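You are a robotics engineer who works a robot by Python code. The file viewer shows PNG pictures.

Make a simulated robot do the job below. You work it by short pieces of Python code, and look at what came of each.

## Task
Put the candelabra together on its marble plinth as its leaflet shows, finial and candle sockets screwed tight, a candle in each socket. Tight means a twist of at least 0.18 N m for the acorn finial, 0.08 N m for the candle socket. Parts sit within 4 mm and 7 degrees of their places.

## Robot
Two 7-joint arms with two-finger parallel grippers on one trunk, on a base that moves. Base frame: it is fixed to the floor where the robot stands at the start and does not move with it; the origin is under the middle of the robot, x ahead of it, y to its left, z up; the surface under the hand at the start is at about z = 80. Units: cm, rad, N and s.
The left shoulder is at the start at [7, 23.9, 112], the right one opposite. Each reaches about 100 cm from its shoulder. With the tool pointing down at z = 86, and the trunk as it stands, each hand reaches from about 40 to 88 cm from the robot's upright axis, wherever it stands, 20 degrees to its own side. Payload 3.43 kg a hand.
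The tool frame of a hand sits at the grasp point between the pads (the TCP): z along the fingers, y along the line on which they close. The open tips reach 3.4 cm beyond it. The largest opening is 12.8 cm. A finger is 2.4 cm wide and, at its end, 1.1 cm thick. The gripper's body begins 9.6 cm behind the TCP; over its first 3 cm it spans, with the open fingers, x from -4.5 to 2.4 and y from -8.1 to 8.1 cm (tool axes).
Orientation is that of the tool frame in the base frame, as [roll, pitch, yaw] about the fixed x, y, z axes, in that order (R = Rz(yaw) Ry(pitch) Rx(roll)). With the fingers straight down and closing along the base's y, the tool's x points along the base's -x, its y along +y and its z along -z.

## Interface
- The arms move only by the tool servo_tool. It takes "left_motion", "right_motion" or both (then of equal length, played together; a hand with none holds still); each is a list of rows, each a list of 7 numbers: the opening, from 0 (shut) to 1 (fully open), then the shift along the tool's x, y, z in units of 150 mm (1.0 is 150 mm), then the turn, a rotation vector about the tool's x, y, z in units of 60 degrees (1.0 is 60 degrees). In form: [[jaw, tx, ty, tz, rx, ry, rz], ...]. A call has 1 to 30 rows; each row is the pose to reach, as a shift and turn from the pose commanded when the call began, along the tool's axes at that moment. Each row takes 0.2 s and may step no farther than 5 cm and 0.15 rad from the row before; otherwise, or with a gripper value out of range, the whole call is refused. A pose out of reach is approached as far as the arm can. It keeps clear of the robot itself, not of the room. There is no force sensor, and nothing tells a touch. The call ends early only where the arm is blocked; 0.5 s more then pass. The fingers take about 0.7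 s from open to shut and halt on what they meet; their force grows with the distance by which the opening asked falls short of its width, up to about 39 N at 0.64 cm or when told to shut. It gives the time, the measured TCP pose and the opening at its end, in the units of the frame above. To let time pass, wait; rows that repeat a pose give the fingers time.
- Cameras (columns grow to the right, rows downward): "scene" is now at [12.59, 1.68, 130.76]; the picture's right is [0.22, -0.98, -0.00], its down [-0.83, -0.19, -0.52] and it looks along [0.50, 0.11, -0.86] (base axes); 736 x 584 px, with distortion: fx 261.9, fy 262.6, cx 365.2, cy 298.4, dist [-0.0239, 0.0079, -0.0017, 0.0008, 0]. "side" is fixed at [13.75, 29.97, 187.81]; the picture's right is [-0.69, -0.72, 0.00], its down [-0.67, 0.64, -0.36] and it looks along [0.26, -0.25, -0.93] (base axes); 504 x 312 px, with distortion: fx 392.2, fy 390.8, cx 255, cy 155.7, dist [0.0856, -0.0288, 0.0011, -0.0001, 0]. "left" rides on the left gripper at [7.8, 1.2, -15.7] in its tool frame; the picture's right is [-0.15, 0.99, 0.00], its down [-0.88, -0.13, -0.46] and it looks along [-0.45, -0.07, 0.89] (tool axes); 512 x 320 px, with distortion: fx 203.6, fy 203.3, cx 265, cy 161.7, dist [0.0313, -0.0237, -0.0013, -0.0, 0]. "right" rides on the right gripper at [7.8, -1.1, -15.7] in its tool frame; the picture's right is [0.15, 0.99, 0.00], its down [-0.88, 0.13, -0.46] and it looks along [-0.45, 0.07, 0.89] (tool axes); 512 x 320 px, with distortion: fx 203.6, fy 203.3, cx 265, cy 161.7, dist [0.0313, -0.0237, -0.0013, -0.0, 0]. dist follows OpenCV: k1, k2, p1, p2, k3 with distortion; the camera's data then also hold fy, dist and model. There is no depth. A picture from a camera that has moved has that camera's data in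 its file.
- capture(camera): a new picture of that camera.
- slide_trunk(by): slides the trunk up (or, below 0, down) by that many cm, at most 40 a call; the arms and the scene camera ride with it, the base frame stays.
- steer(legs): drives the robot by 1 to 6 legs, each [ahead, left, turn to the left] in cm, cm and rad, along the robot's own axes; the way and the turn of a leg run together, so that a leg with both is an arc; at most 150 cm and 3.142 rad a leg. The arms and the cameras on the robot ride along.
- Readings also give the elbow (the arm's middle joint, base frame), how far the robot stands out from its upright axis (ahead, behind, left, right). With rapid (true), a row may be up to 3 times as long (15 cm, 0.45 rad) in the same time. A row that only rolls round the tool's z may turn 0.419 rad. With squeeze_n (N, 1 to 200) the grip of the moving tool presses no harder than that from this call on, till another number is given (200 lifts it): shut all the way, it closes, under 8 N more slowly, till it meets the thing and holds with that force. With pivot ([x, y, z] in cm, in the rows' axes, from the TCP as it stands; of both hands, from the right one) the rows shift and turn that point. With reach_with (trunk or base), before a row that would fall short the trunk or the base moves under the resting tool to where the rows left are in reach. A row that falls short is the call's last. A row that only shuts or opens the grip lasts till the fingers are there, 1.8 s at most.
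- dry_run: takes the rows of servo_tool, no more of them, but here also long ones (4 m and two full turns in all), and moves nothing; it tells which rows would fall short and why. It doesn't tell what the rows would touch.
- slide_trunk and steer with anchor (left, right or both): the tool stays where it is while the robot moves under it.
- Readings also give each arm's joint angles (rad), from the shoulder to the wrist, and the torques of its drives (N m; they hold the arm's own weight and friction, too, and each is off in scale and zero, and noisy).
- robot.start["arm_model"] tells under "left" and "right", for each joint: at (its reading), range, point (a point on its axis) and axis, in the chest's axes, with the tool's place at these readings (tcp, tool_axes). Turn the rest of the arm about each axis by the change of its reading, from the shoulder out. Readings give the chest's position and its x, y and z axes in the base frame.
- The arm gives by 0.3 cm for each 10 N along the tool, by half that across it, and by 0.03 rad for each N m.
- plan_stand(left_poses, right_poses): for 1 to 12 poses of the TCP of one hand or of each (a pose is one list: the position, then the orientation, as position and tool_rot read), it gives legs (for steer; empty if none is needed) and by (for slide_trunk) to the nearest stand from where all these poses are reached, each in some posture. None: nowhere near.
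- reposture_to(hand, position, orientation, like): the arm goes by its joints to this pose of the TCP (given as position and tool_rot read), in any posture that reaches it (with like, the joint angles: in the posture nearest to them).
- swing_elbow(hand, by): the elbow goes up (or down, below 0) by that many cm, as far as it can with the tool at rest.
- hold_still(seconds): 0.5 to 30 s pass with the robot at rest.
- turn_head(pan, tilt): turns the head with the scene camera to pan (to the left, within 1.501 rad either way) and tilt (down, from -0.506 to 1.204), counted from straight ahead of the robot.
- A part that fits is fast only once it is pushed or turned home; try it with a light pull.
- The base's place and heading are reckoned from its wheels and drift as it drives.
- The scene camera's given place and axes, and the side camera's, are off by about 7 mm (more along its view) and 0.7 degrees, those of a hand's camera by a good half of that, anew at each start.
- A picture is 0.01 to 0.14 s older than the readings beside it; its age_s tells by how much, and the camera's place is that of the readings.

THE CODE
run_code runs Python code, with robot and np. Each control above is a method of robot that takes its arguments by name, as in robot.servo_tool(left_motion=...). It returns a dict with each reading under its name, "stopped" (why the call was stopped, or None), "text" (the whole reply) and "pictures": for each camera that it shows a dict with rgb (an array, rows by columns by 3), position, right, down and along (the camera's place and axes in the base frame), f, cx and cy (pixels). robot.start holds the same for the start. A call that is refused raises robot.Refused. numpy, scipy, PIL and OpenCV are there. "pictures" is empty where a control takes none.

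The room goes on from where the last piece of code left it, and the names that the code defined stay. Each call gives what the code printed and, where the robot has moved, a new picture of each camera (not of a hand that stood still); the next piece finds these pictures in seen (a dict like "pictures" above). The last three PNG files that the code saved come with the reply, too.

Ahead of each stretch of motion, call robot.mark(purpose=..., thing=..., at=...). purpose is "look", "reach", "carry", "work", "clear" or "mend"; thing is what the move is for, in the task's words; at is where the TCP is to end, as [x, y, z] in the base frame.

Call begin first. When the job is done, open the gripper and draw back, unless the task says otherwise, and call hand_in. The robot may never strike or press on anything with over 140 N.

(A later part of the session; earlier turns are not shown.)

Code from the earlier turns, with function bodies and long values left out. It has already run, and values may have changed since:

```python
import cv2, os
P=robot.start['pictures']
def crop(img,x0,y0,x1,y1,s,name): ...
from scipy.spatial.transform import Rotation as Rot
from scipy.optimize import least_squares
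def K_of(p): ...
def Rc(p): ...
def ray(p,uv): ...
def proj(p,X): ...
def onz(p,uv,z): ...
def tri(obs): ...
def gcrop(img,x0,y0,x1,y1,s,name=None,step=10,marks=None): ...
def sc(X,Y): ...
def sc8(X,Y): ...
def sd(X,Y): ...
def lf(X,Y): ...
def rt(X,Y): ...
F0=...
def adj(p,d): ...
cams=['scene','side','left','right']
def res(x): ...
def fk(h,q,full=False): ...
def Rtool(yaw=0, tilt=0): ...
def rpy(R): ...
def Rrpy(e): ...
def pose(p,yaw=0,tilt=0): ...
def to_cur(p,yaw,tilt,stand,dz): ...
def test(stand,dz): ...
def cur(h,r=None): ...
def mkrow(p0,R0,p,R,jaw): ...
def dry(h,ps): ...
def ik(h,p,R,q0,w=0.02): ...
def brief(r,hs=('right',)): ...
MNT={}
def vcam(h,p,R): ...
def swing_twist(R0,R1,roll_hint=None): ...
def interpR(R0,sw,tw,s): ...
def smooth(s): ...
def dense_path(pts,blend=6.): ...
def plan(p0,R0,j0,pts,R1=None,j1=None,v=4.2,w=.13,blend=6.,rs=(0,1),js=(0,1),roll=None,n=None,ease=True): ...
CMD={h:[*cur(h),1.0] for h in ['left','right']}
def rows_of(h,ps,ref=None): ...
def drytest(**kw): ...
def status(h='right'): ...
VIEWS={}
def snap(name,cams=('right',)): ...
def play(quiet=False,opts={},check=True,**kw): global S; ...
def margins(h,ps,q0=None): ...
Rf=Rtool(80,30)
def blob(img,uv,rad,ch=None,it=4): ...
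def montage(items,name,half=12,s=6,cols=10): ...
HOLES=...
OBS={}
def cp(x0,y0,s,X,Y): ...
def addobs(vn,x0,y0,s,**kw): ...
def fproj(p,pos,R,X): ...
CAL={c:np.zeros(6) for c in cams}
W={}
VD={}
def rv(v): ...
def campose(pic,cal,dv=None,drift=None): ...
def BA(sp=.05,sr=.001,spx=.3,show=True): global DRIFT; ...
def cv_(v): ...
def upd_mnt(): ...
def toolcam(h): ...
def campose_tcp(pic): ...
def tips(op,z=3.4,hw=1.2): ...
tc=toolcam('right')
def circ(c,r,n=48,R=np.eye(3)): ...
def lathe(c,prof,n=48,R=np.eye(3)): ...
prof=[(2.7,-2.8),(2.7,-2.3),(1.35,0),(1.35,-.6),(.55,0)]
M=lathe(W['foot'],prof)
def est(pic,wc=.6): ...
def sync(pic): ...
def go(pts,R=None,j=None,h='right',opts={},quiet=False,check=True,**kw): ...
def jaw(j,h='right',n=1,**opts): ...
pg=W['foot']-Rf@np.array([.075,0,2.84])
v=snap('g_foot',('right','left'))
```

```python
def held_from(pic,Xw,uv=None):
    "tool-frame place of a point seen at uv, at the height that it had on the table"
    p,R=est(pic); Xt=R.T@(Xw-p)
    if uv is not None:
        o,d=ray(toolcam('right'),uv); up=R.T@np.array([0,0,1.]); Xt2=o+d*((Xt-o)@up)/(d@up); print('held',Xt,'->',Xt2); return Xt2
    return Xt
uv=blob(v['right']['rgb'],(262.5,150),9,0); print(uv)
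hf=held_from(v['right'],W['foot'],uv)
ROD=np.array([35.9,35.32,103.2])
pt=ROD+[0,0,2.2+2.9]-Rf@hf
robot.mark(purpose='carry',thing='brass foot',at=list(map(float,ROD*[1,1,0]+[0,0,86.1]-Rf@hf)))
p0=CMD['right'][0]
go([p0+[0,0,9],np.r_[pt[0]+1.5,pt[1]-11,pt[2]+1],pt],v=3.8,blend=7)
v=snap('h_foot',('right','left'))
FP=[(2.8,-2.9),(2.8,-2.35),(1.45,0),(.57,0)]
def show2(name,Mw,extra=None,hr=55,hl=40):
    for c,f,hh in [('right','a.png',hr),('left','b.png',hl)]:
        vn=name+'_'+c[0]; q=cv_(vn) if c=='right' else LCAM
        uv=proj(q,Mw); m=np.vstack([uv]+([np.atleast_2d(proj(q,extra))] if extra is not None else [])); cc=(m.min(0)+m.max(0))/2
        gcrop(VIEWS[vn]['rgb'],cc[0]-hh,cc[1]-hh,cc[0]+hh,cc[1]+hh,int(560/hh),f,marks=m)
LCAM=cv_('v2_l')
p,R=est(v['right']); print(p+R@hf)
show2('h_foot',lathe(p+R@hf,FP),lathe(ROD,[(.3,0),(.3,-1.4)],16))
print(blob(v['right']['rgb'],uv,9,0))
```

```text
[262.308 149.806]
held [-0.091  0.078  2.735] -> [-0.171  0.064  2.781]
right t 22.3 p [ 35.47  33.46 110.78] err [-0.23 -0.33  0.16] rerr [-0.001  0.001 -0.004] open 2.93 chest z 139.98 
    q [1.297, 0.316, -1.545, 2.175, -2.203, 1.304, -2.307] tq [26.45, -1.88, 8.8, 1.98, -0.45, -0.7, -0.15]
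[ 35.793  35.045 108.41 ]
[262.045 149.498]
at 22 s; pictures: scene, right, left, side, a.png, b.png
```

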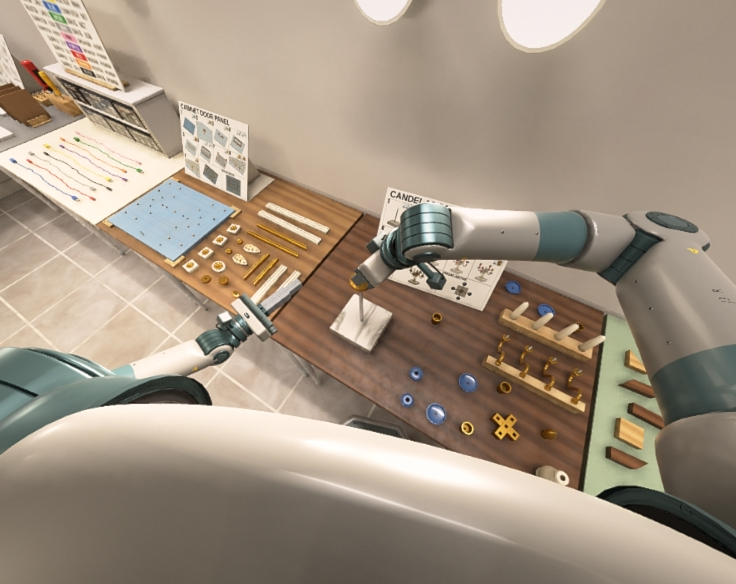

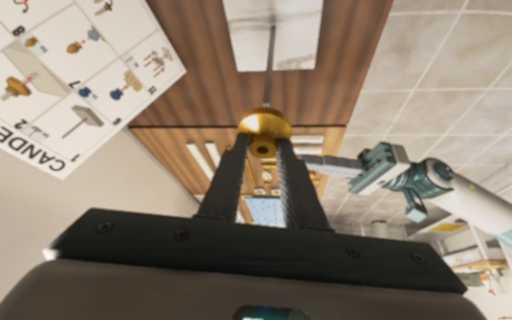

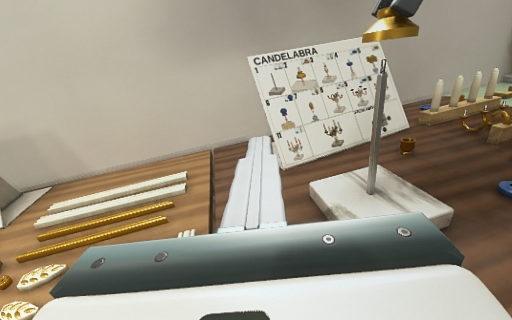

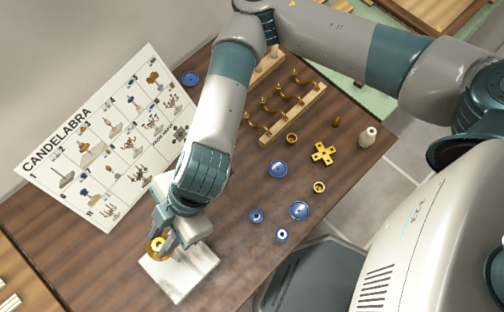

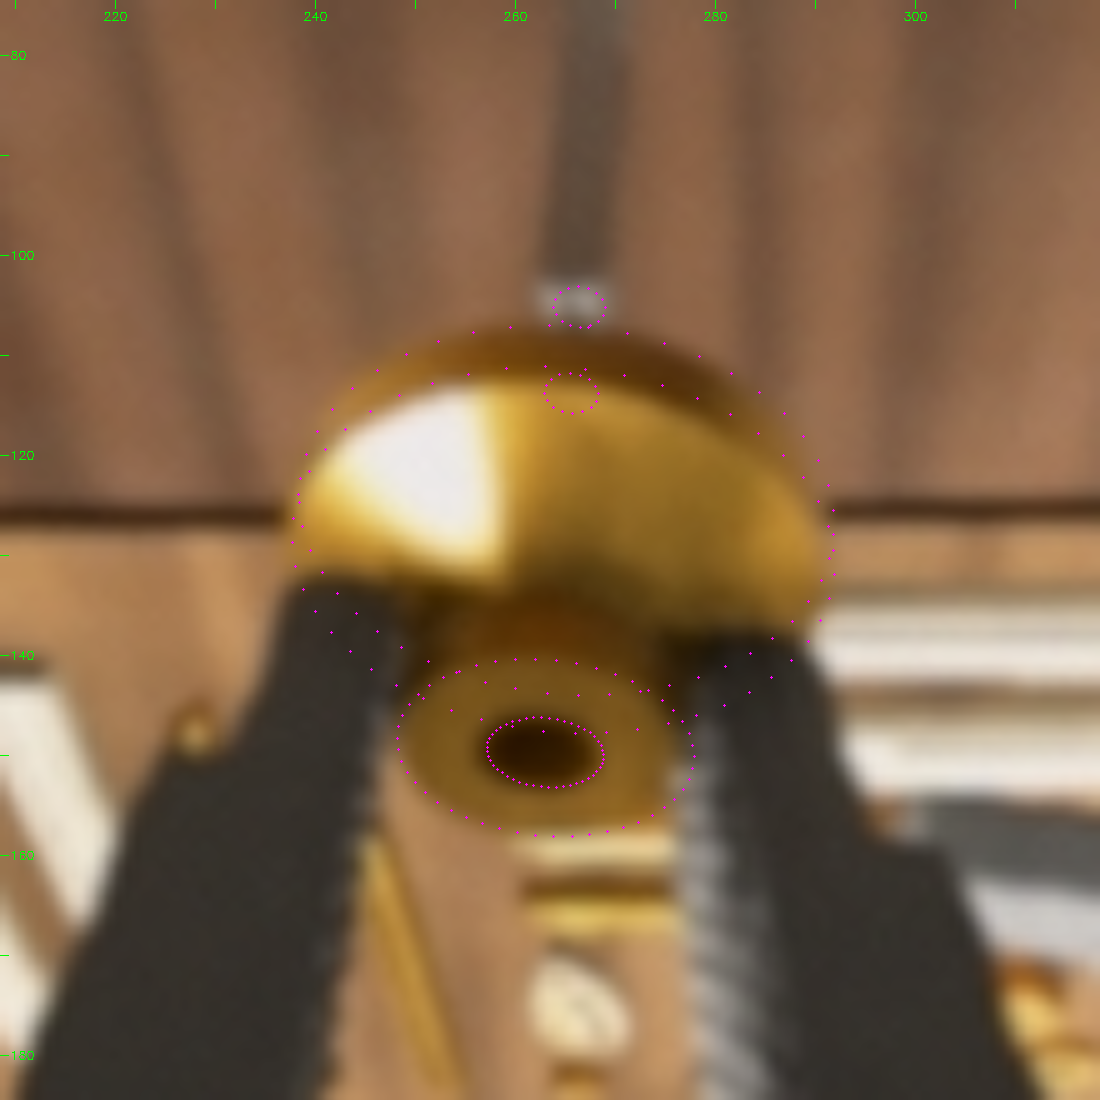

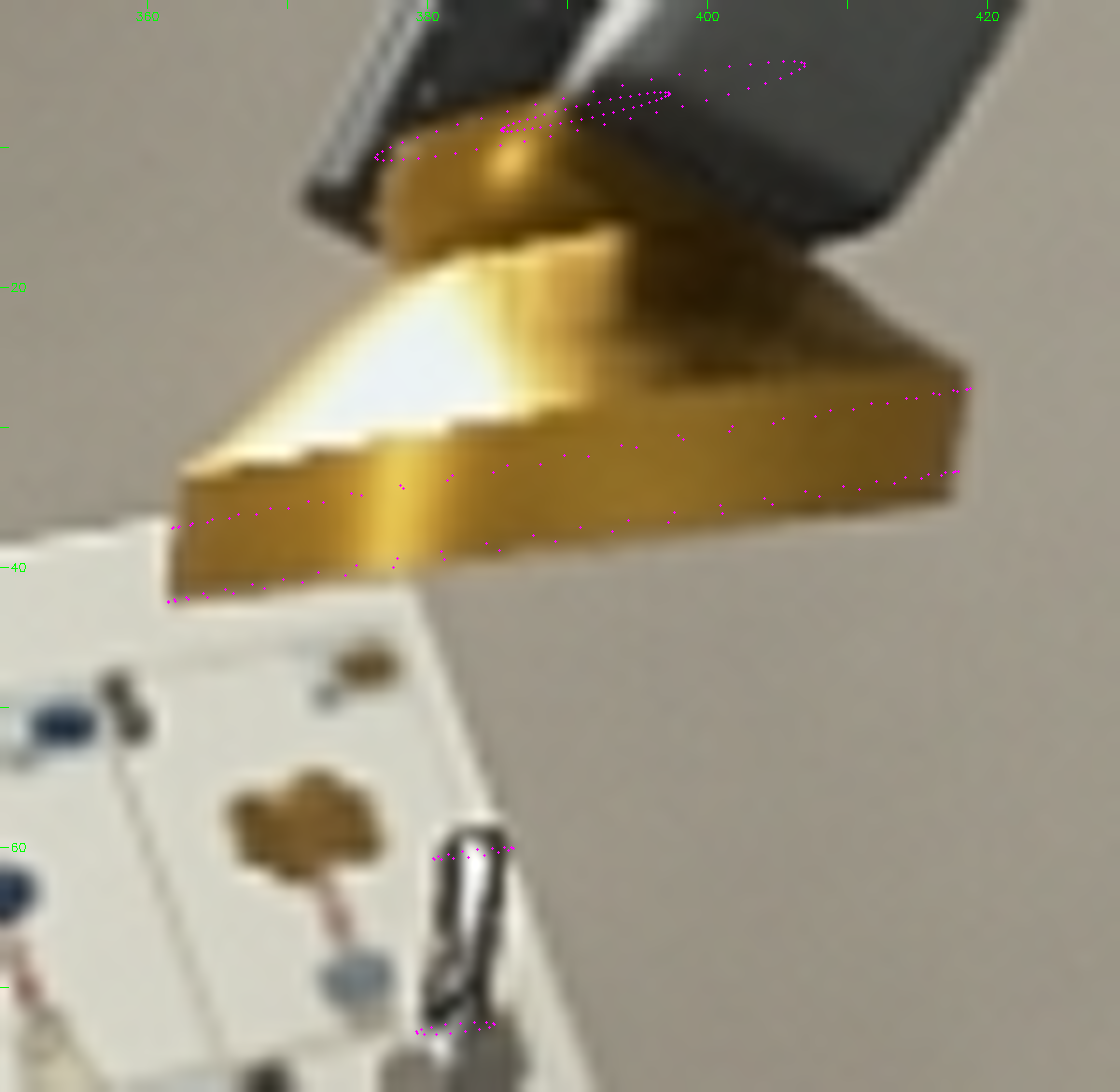

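```python
def lat_left(uv,Xref):
    "sideways offset (cm) of the ray through uv from the upright line through Xref, along the left view's right; and height there"
    o,d=ray(LCAM,uv); e=(Xref-o)*[1,1,0]; dist=np.linalg.norm(e); e/=dist; rgt=np.array([e[1],-e[0],0])
    X=o+d*dist/(d@e); return round(float((X-Xref)@rgt),3),round(float(X[2]),2)
def LR(Xref):
    e=(Xref-LCAM['position'])*[1,1,0]; e/=np.linalg.norm(e); return e,np.array([e[1],-e[0],0])
print(LR(ROD))
for nm,(X,Y) in dict(bl=(168,603),br=(950,499),tl=(181,468),tr=(970,372),tip=(478,828),tipL=(443,860),tipR=(505,860),shL=(383,1075),shR=(523,1060),coll=(380,170)).items():
    print(nm,lat_left(cp(349,0,14,X,Y),ROD))
v2=snap('h_foot2',('right','left'))
print(np.abs(v2['left']['rgb'].astype(int)-v['left']['rgb']).max(), v2['right']['position'],v['right']['position'])
gcrop(v2['left']['rgb'],349,0,429,80,14,'a.png')
```

```text
(array([ 0.781, -0.625, -0.   ]), array([-0.625, -0.781,  0.   ]))
bl (-2.628, 105.51)
br (2.968, 105.33)
tl (-2.582, 106.51)
tr (2.979, 106.19)
tip (-0.085, 103.41)
tipL (-0.328, 103.19)
tipR (0.144, 103.13)
shL (-0.641, 101.48)
shR (0.444, 101.49)
coll (-1.226, 108.33)
6 [ 34.25  19.07 120.37] [ 34.25  19.07 120.37]
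at 22 s; pictures: a.png
```

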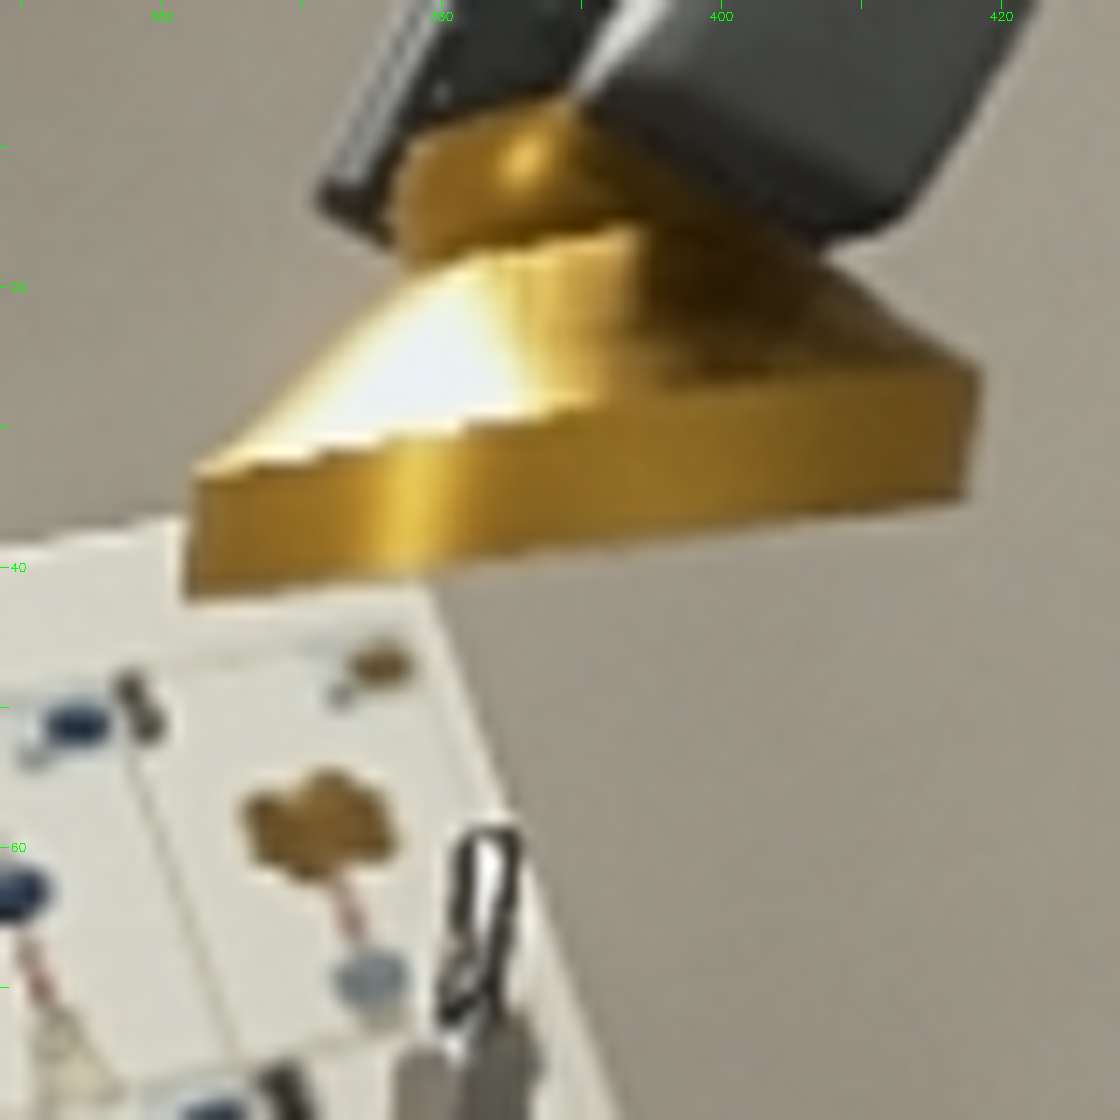

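```python
LAST={}
_g=gcrop
def gcrop(img,x0,y0,x1,y1,s,name=None,step=10,marks=None):
    if name: LAST[name[0]]=(max(0,int(x0)),max(0,int(y0)),s)
    return _g(img,x0,y0,x1,y1,s,name,step,marks)
def px(n,X,Y): return cp(*LAST[n],X,Y)
ROD=np.array([35.9,35.32,103.4])
p0,R0=CMD['right'][:2]
R1=Rtool(80,27.8)@Rf.T@R0
hb=hf+Rf.T@np.array([0,0,-2.95])
p1=p0+R0@hb+[.08,.276,-2.0-1.2]-R1@hb
go([p1+[0,0,1.6],p1],R1,v=1.0,blend=1,rs=(0,.5))
v=snap('h_foot3',('right','left'))
p,R=est(v['right']); print(p+R@hf,p+R@hb)
show2('h_foot3',lathe(p+R@hb,[(2.8,0),(2.8,.9),(1.45,2.95),(.57,2.95)]),lathe(ROD,[(.25,0),(.55,-1.7),(.55,-3.5)],16))
```

```text
right t 24.2 p [ 35.76  34.   107.54] err [-0.05 -0.27  0.06] rerr [ 0.003  0.001 -0.001] open 2.93 chest z 139.98 
    q [1.265, 0.298, -1.581, 2.121, -2.222, 1.286, -2.334] tq [27.31, -1.46, 10.32, 2.24, -0.17, -0.68, -0.17]
[ 35.933  35.367 105.233] [ 35.91   35.263 102.284]
at 24 s; pictures: scene, right, left, side, a.png, b.png
```

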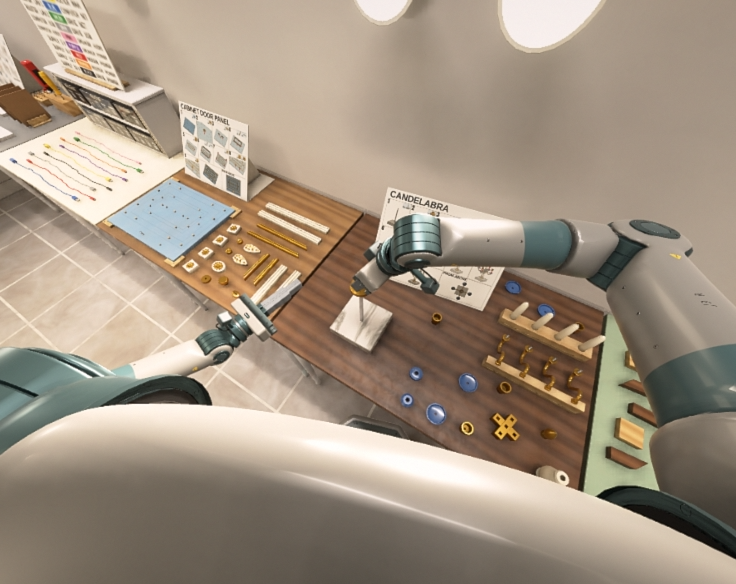

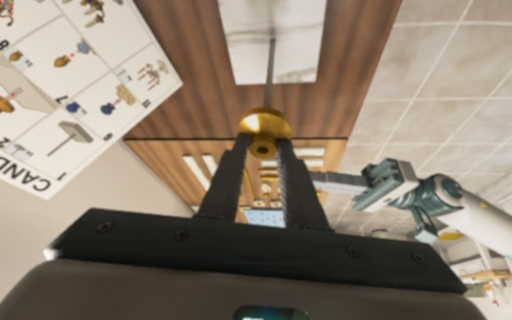

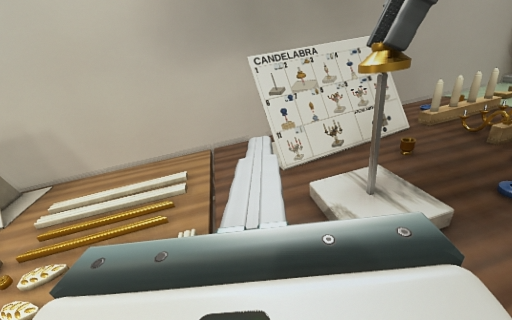

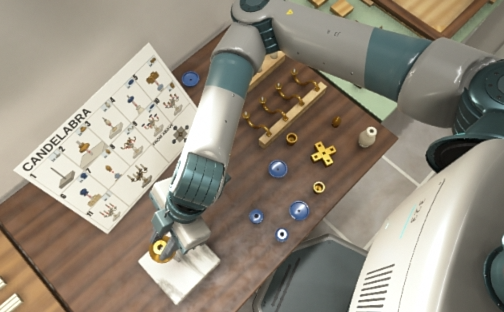

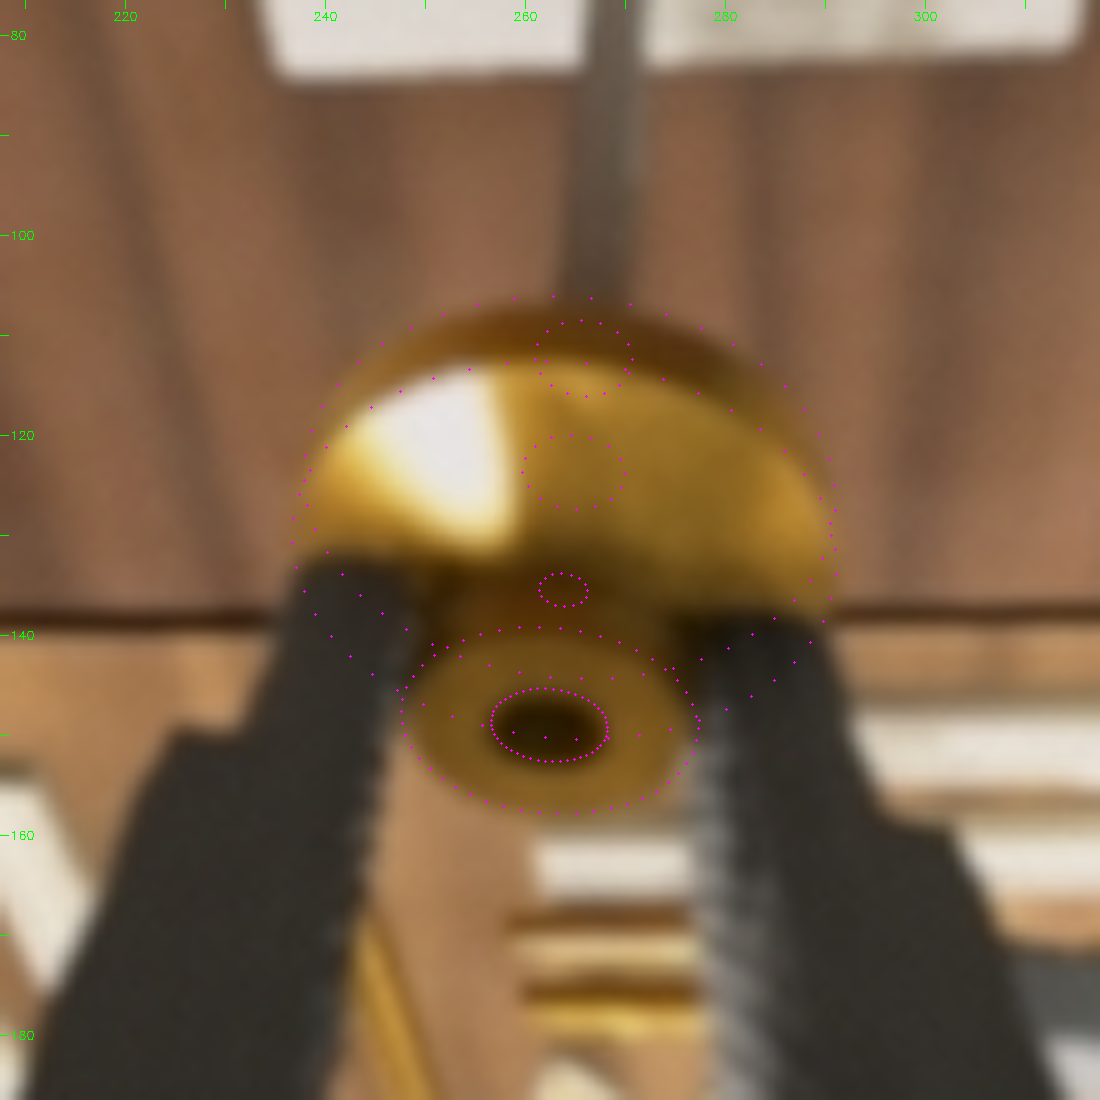

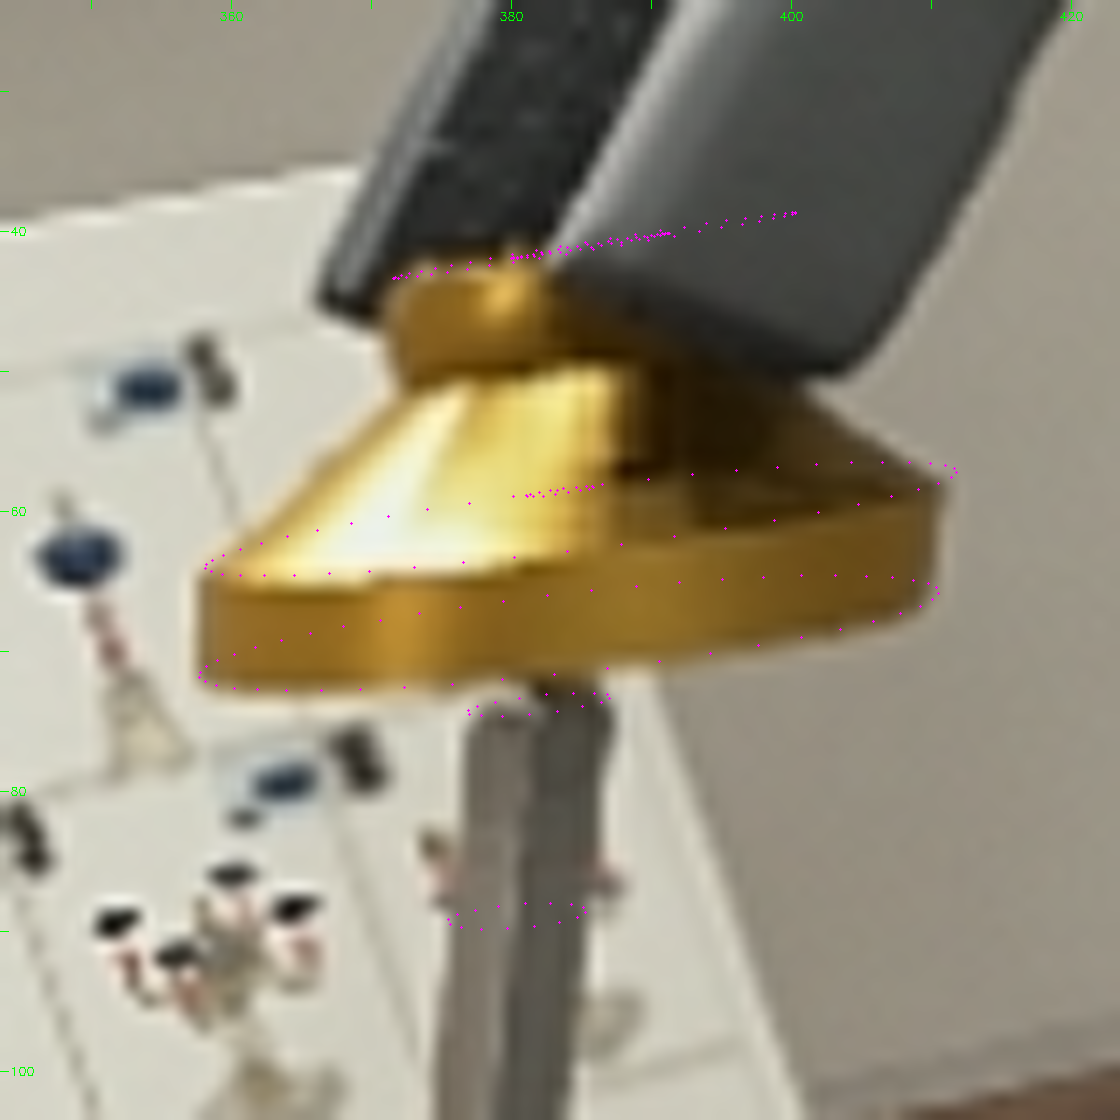

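```python
go([CMD['right'][0]+[0,0.02,-2.6]],v=.55)
v=snap('h_foot4',('right','left'))
p,R=est(v['right']); print(p+R@hf,p+R@hb)
FP=[(2.8,0),(2.8,.9),(1.45,2.95),(.57,2.95)]
show2('h_foot4',lathe(p+R@hb,FP),lathe(ROD,[(.25,0),(.55,-1.7),(.55,-6.5)],16))
```

```text
right t 25.9 p [ 35.68  33.88 105.14] err [-0.13 -0.41  0.26] rerr [ 0.003  0.001 -0.001] open 2.93 chest z 139.98 
    q [1.229, 0.302, -1.611, 2.098, -2.271, 1.258, -2.342] tq [25.77, -0.58, 8.72, 3.36, -0.36, -0.62, -0.21]
[ 35.858  35.404 102.701] [35.838 35.303 99.753]
at 26 s; pictures: scene, right, side, a.png, b.png
```

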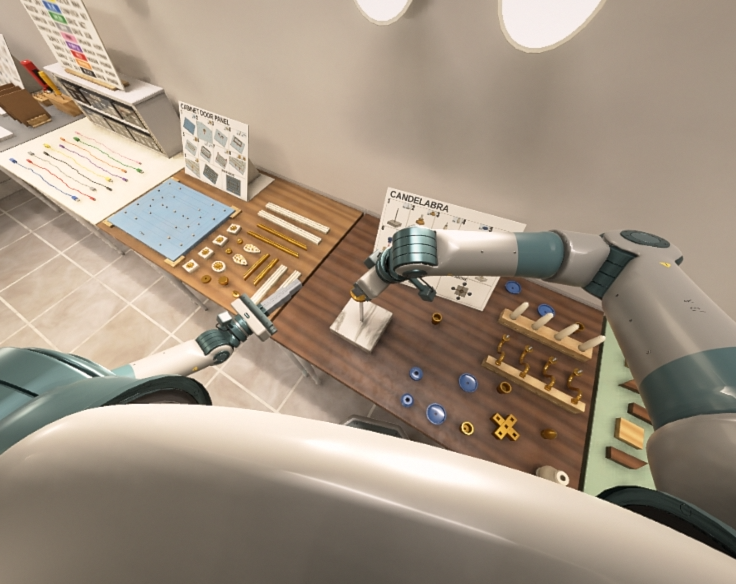

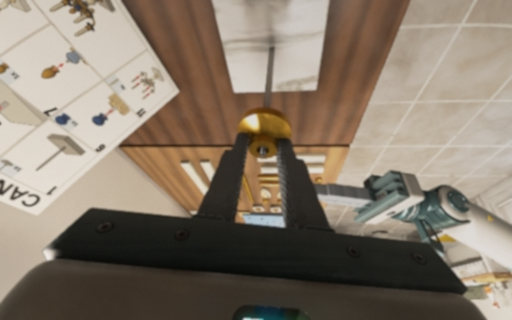

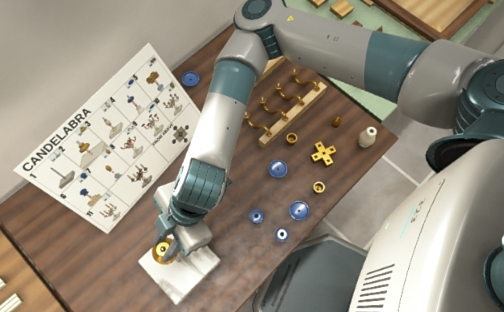

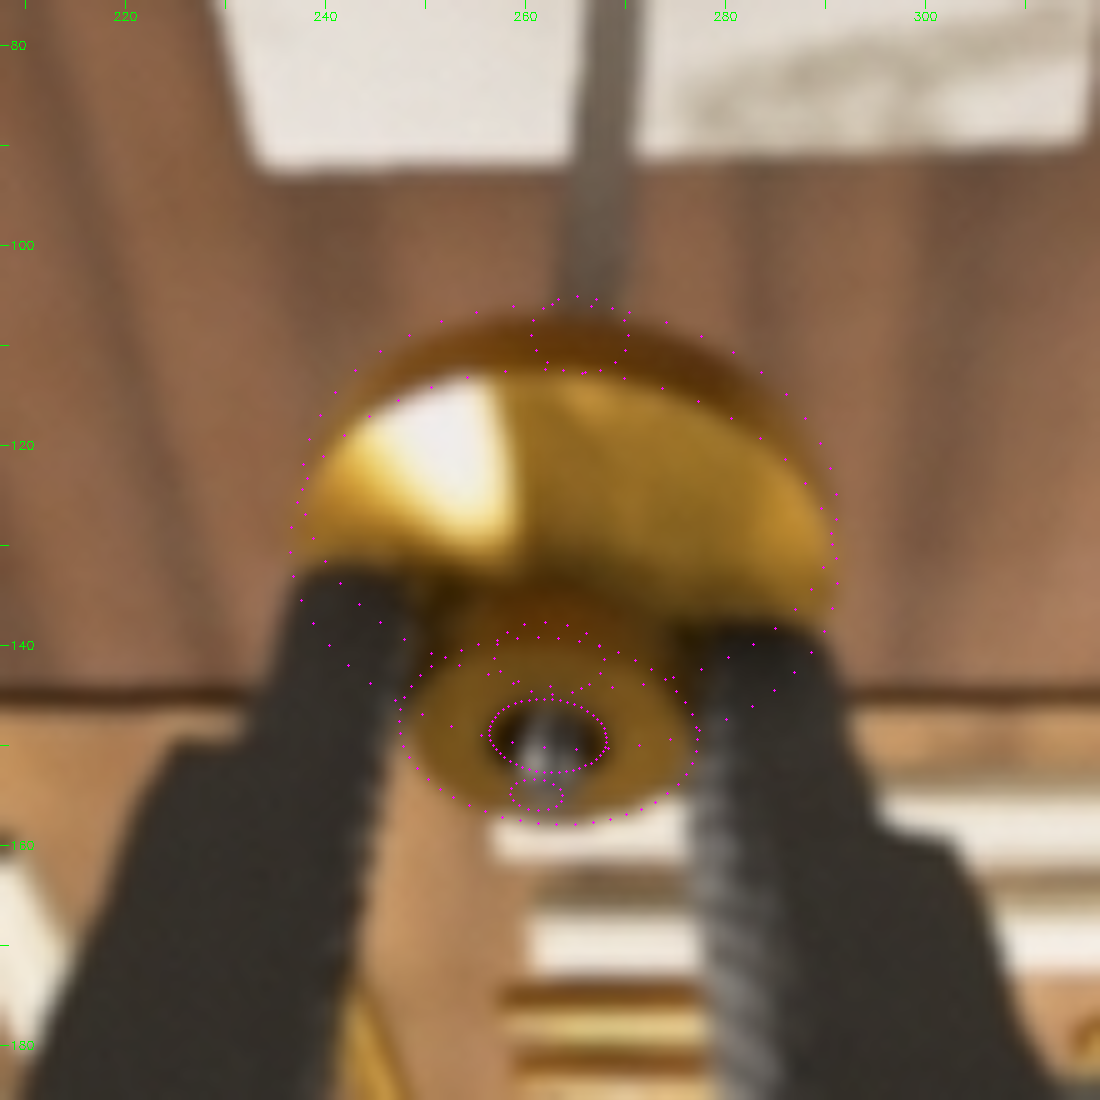

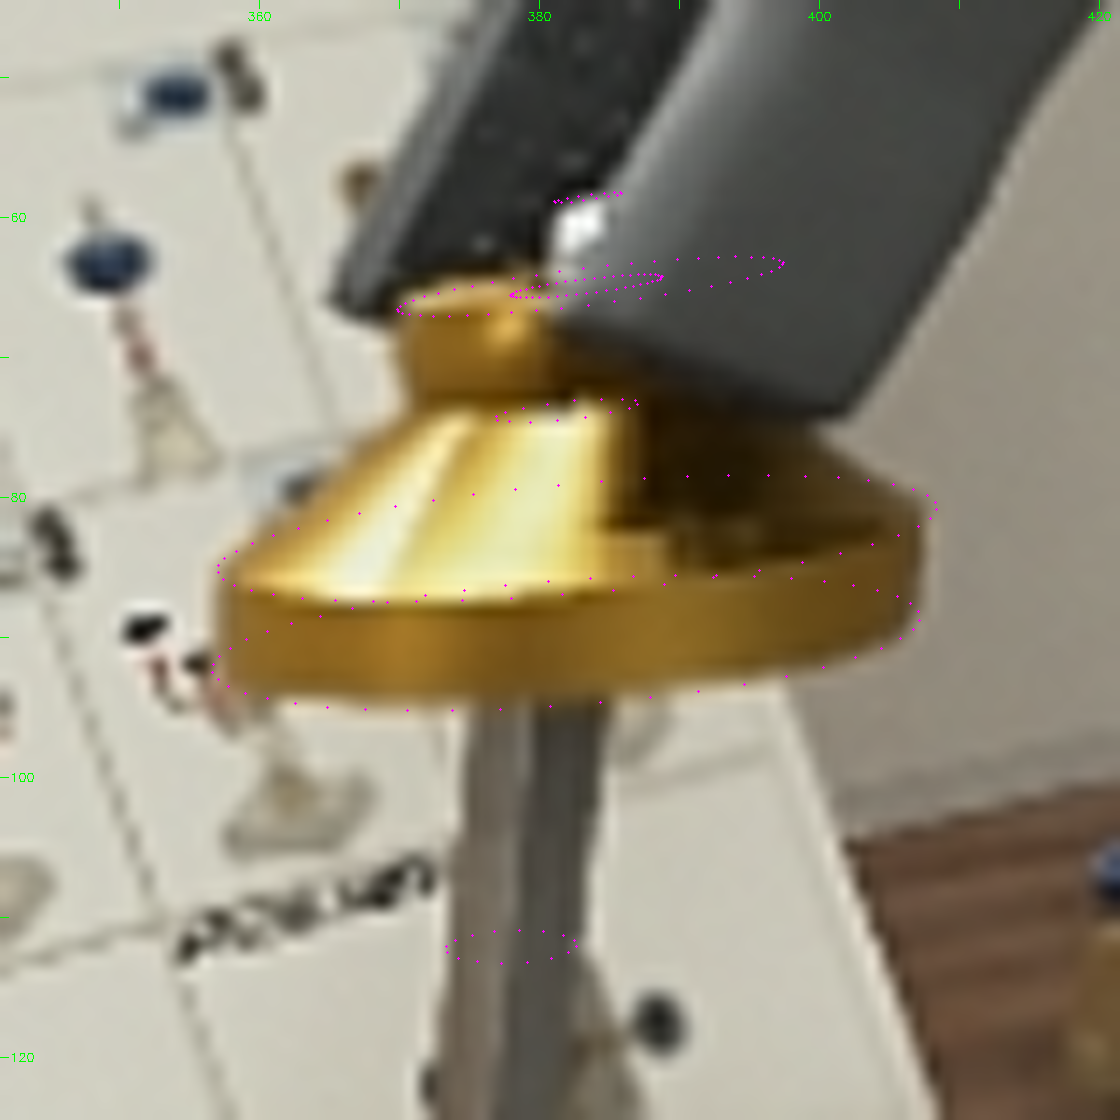

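```python
go([CMD['right'][0]+[0.03,0.0,-7.5]],v=1.6)
v=snap('h_foot5',('right',))
p,R=est(v['right']); b=p+R@hb; print(b)
tgt=np.array([35.86,35.32,84.4]); d=tgt-b; d[:2]=np.clip(d[:2]*.8,-.2,.2); print(d)
go([CMD['right'][0]+d],v=1.6)
v=snap('h_foot6',('right','left'))
p,R=est(v['right']); print(p+R@hf,p+R@hb)
show2('h_foot6',lathe(p+R@hb,FP),lathe(ROD,[(.25,0),(.55,-1.7),(.55,-10),(.55,-20.1)],16),hr=70,hl=80)
```

```text
right t 28.0 p [35.77 33.94 97.42] err [-0.07 -0.35  0.04] rerr [ 0.003  0.001 -0.001] open 2.93 chest z 139.98 
    q [1.121, 0.302, -1.688, 1.995, -2.398, 1.157, -2.379] tq [26.18, -0.76, 9.32, 3.81, -0.39, -0.38, -0.1]
[35.911 35.29  92.094]
[-0.041  0.024 -7.694]
right t 29.9 p [35.68 34.   89.9 ] err [-0.12 -0.31  0.22] rerr [0.002 0.006 0.   ] open 2.94 chest z 140.04 
    q [1.021, 0.291, -1.747, 1.854, -2.491, 1.033, -2.421] tq [27.17, -0.65, 8.8, 2.51, -1.24, -0.21, -0.05]
[35.968 35.478 87.492] [35.933 35.372 84.545]
at 30 s; pictures: scene, right, left, side, a.png, b.png
```

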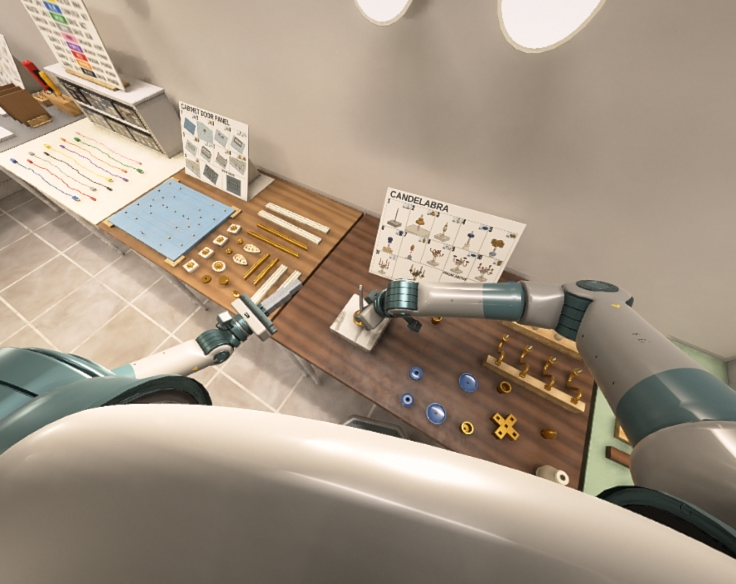

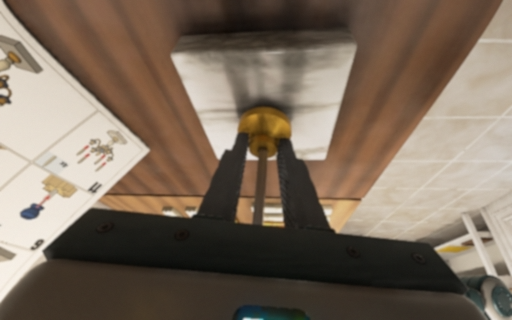

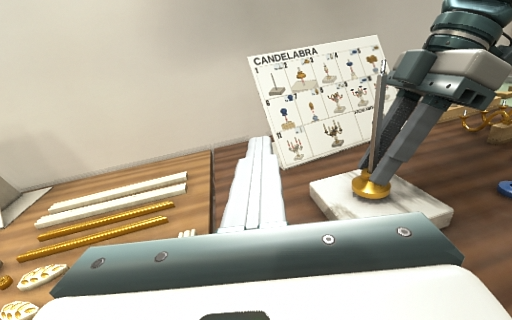

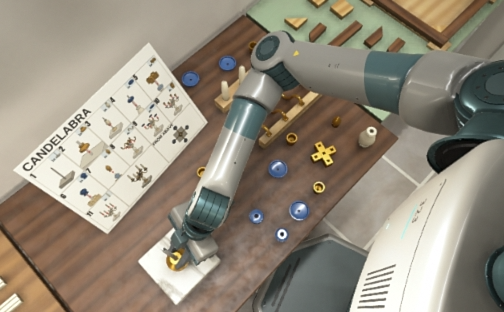

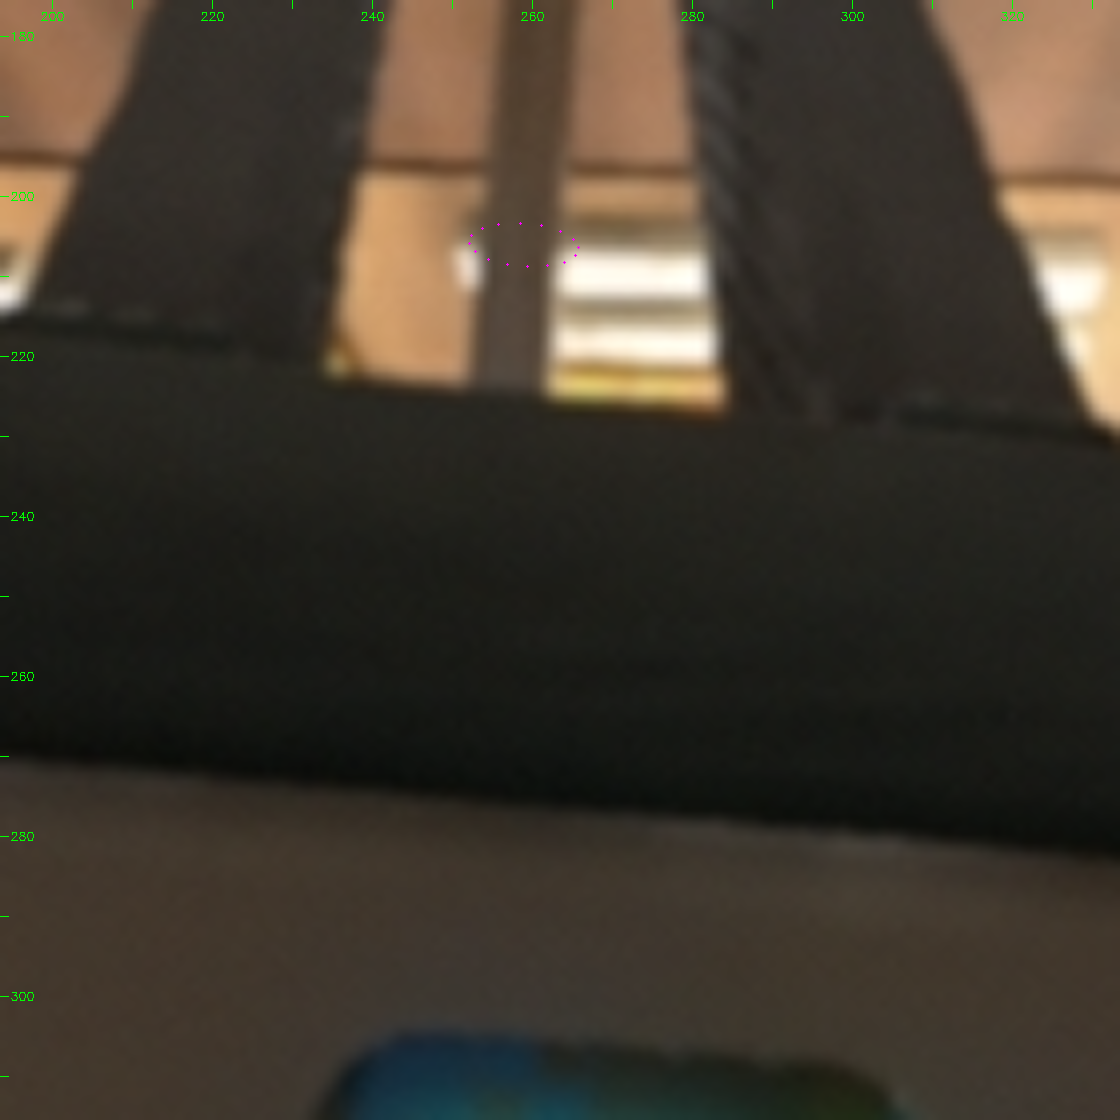

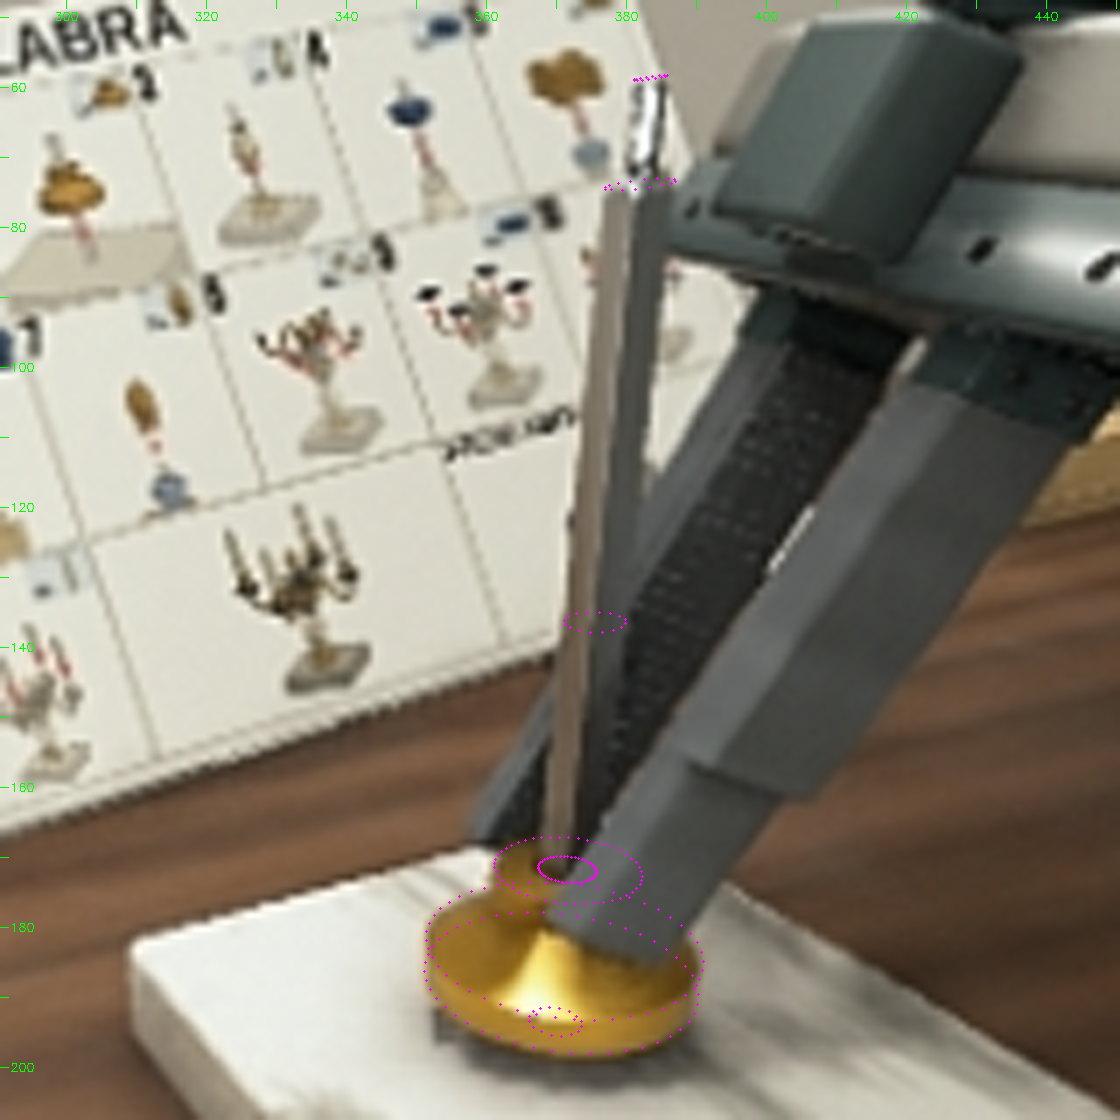

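```python
go([CMD['right'][0]+[0.08,-0.02,-1.32]],v=.5)
robot.mark(purpose='clear',thing='brass foot',at=list(map(float,CMD['right'][0]+[1,-7,7])))
jaw(5.0/12.8,squeeze_n=15)
v=snap('foot_done',('right','left'))
gcrop(v['left']['rgb'],300,50,460,220,6,'b.png',marks=proj(LCAM,lathe([35.9,35.32,83.25],FP)))
p0,R0,_=CMD['right']
VZ=W['vase'].copy()
Rv=Rtool(15,0); pv=VZ+[0,0,1.9]
path=[p0+[0.5,-6,7],[38,5,99],[37,-17,97],pv+[3,1.5,5.0]]
ps=plan(*CMD['right'],path,Rv,6.0/12.8,rs=(.12,.9),blend=8)
print(margins('right',ps),drytest(right=ps))
ps2=ps+plan(*ps[-1],[pv+[.5,.2,2.5],pv])
print(margins('right',ps2)[-6:],drytest(right=ps2))
```

```text
right t 31.2 p [35.83 34.12 88.83] err [-0.05 -0.17  0.47] rerr [0.006 0.001 0.001] open 2.91 chest z 140.05 
    q [1.005, 0.288, -1.754, 1.834, -2.515, 1.019, -2.421] tq [24.23, 0.41, 7.23, 1.71, -0.71, -0.05, -0.1]
right t 32.0 p [35.86 34.05 88.48] err [-0.02 -0.24  0.12] rerr [ 0.006 -0.001 -0.   ] open 5.03 chest z 139.92 
    q [1.002, 0.286, -1.756, 1.829, -2.517, 1.016, -2.423] tq [23.28, -0.99, 6.43, 4.44, 0.09, -0.34, -0.07]
[52.3, 49.7, 46.4, 43.8, 41.5, 39.5, 37.8, 36.4, 35.2, 34.4, 33.9, 33.8, 33.8, 33.6, 33.0, 32.3, 31.9, 31.8] every row is in reach
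[33.0, 32.3, 31.9, 31.8, 32.6, 34.4] every row is in reach
at 32 s; pictures: scene, right, side, b.png
```

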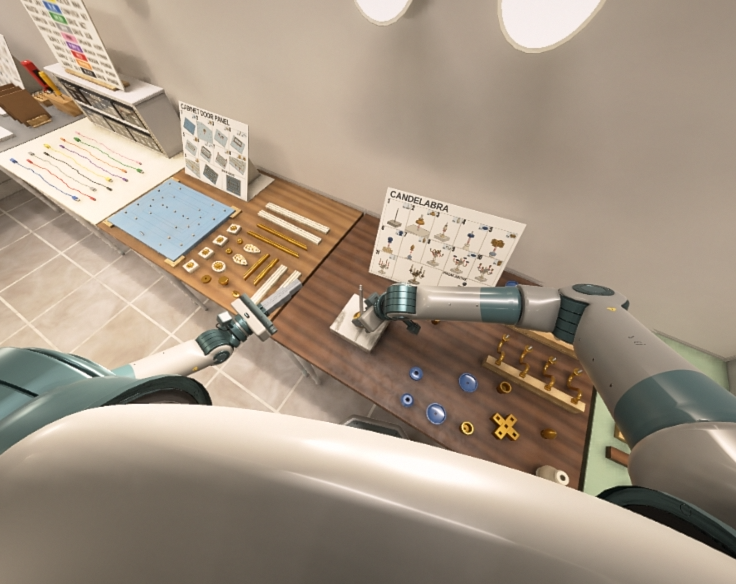

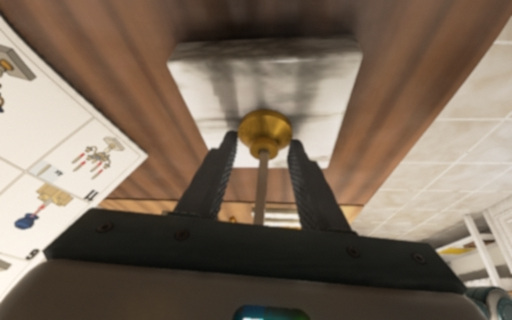

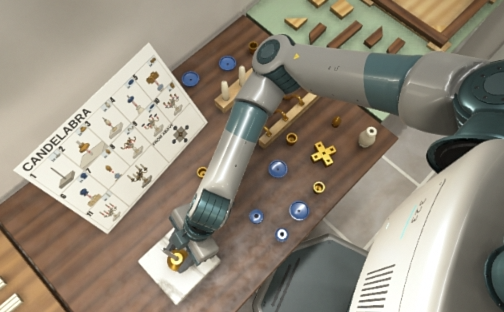

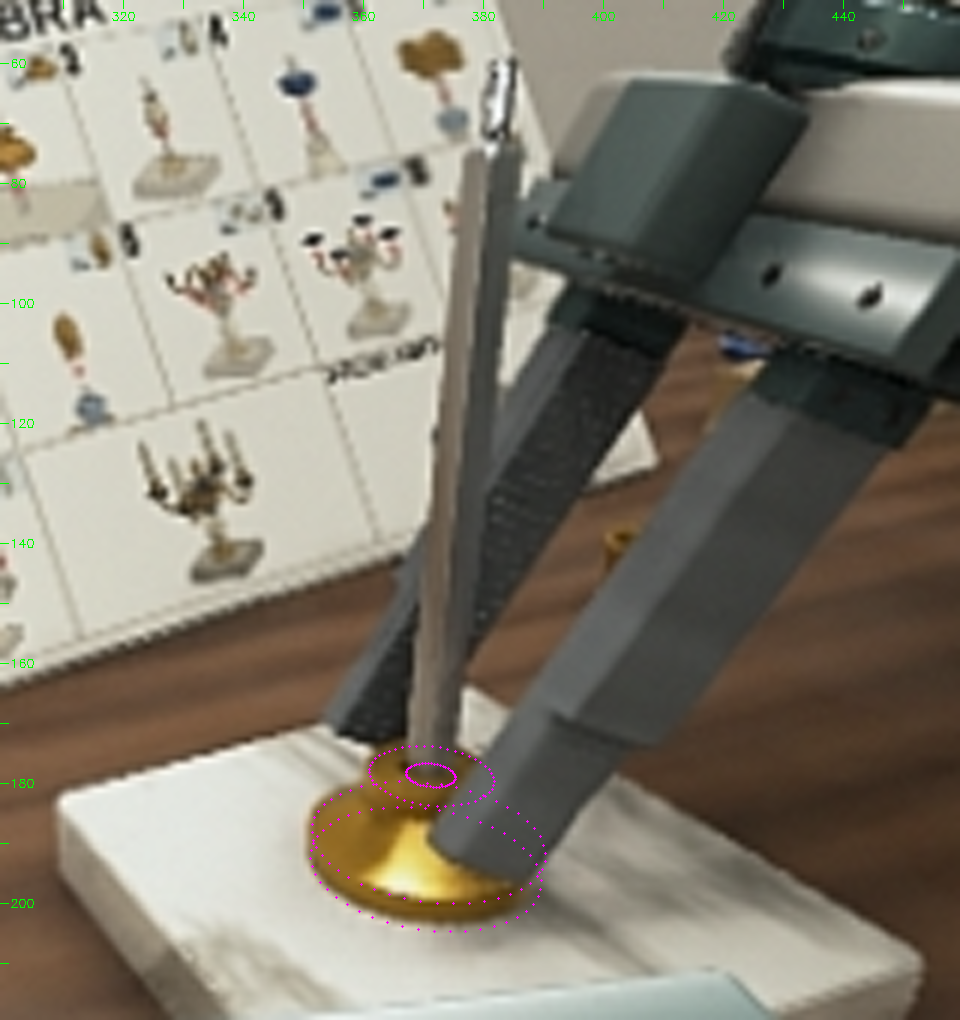

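```python
robot.mark(purpose='reach',thing='cream vase',at=list(map(float,pv)))
play(right=ps)
v=snap('a_vase',('right','left'))
q=cv_('a_vase_r'); print(proj(q,W['vase']),proj(q,W['finial']),proj(q,W['hub']))
gcrop(v['right']['rgb'],170,20,400,200,6,'a.png',marks=proj(q,np.array([W['vase'],W['finial'],W['hub']])))
gcrop(v['left']['rgb'],300,50,512,220,6,'b.png',marks=proj(LCAM,lathe([35.9,35.32,83.55],FP)))
```

```text
right t 37.0 p [ 27.92 -24.93  94.87] err [-0.23 -0.29  0.19] rerr [ 0.004 -0.002  0.007] open 6.04 chest z 140.08 
    q [0.777, 1.614, -1.796, 2.499, -2.475, 1.002, -1.895] tq [4.3, 14.63, 2.36, 4.47, 0.28, 0.22, -0.09]
[260.804 106.436] [243.351 167.729] [320.951 163.668]
at 37 s; pictures: scene, right, left, side, a.png, b.png
```

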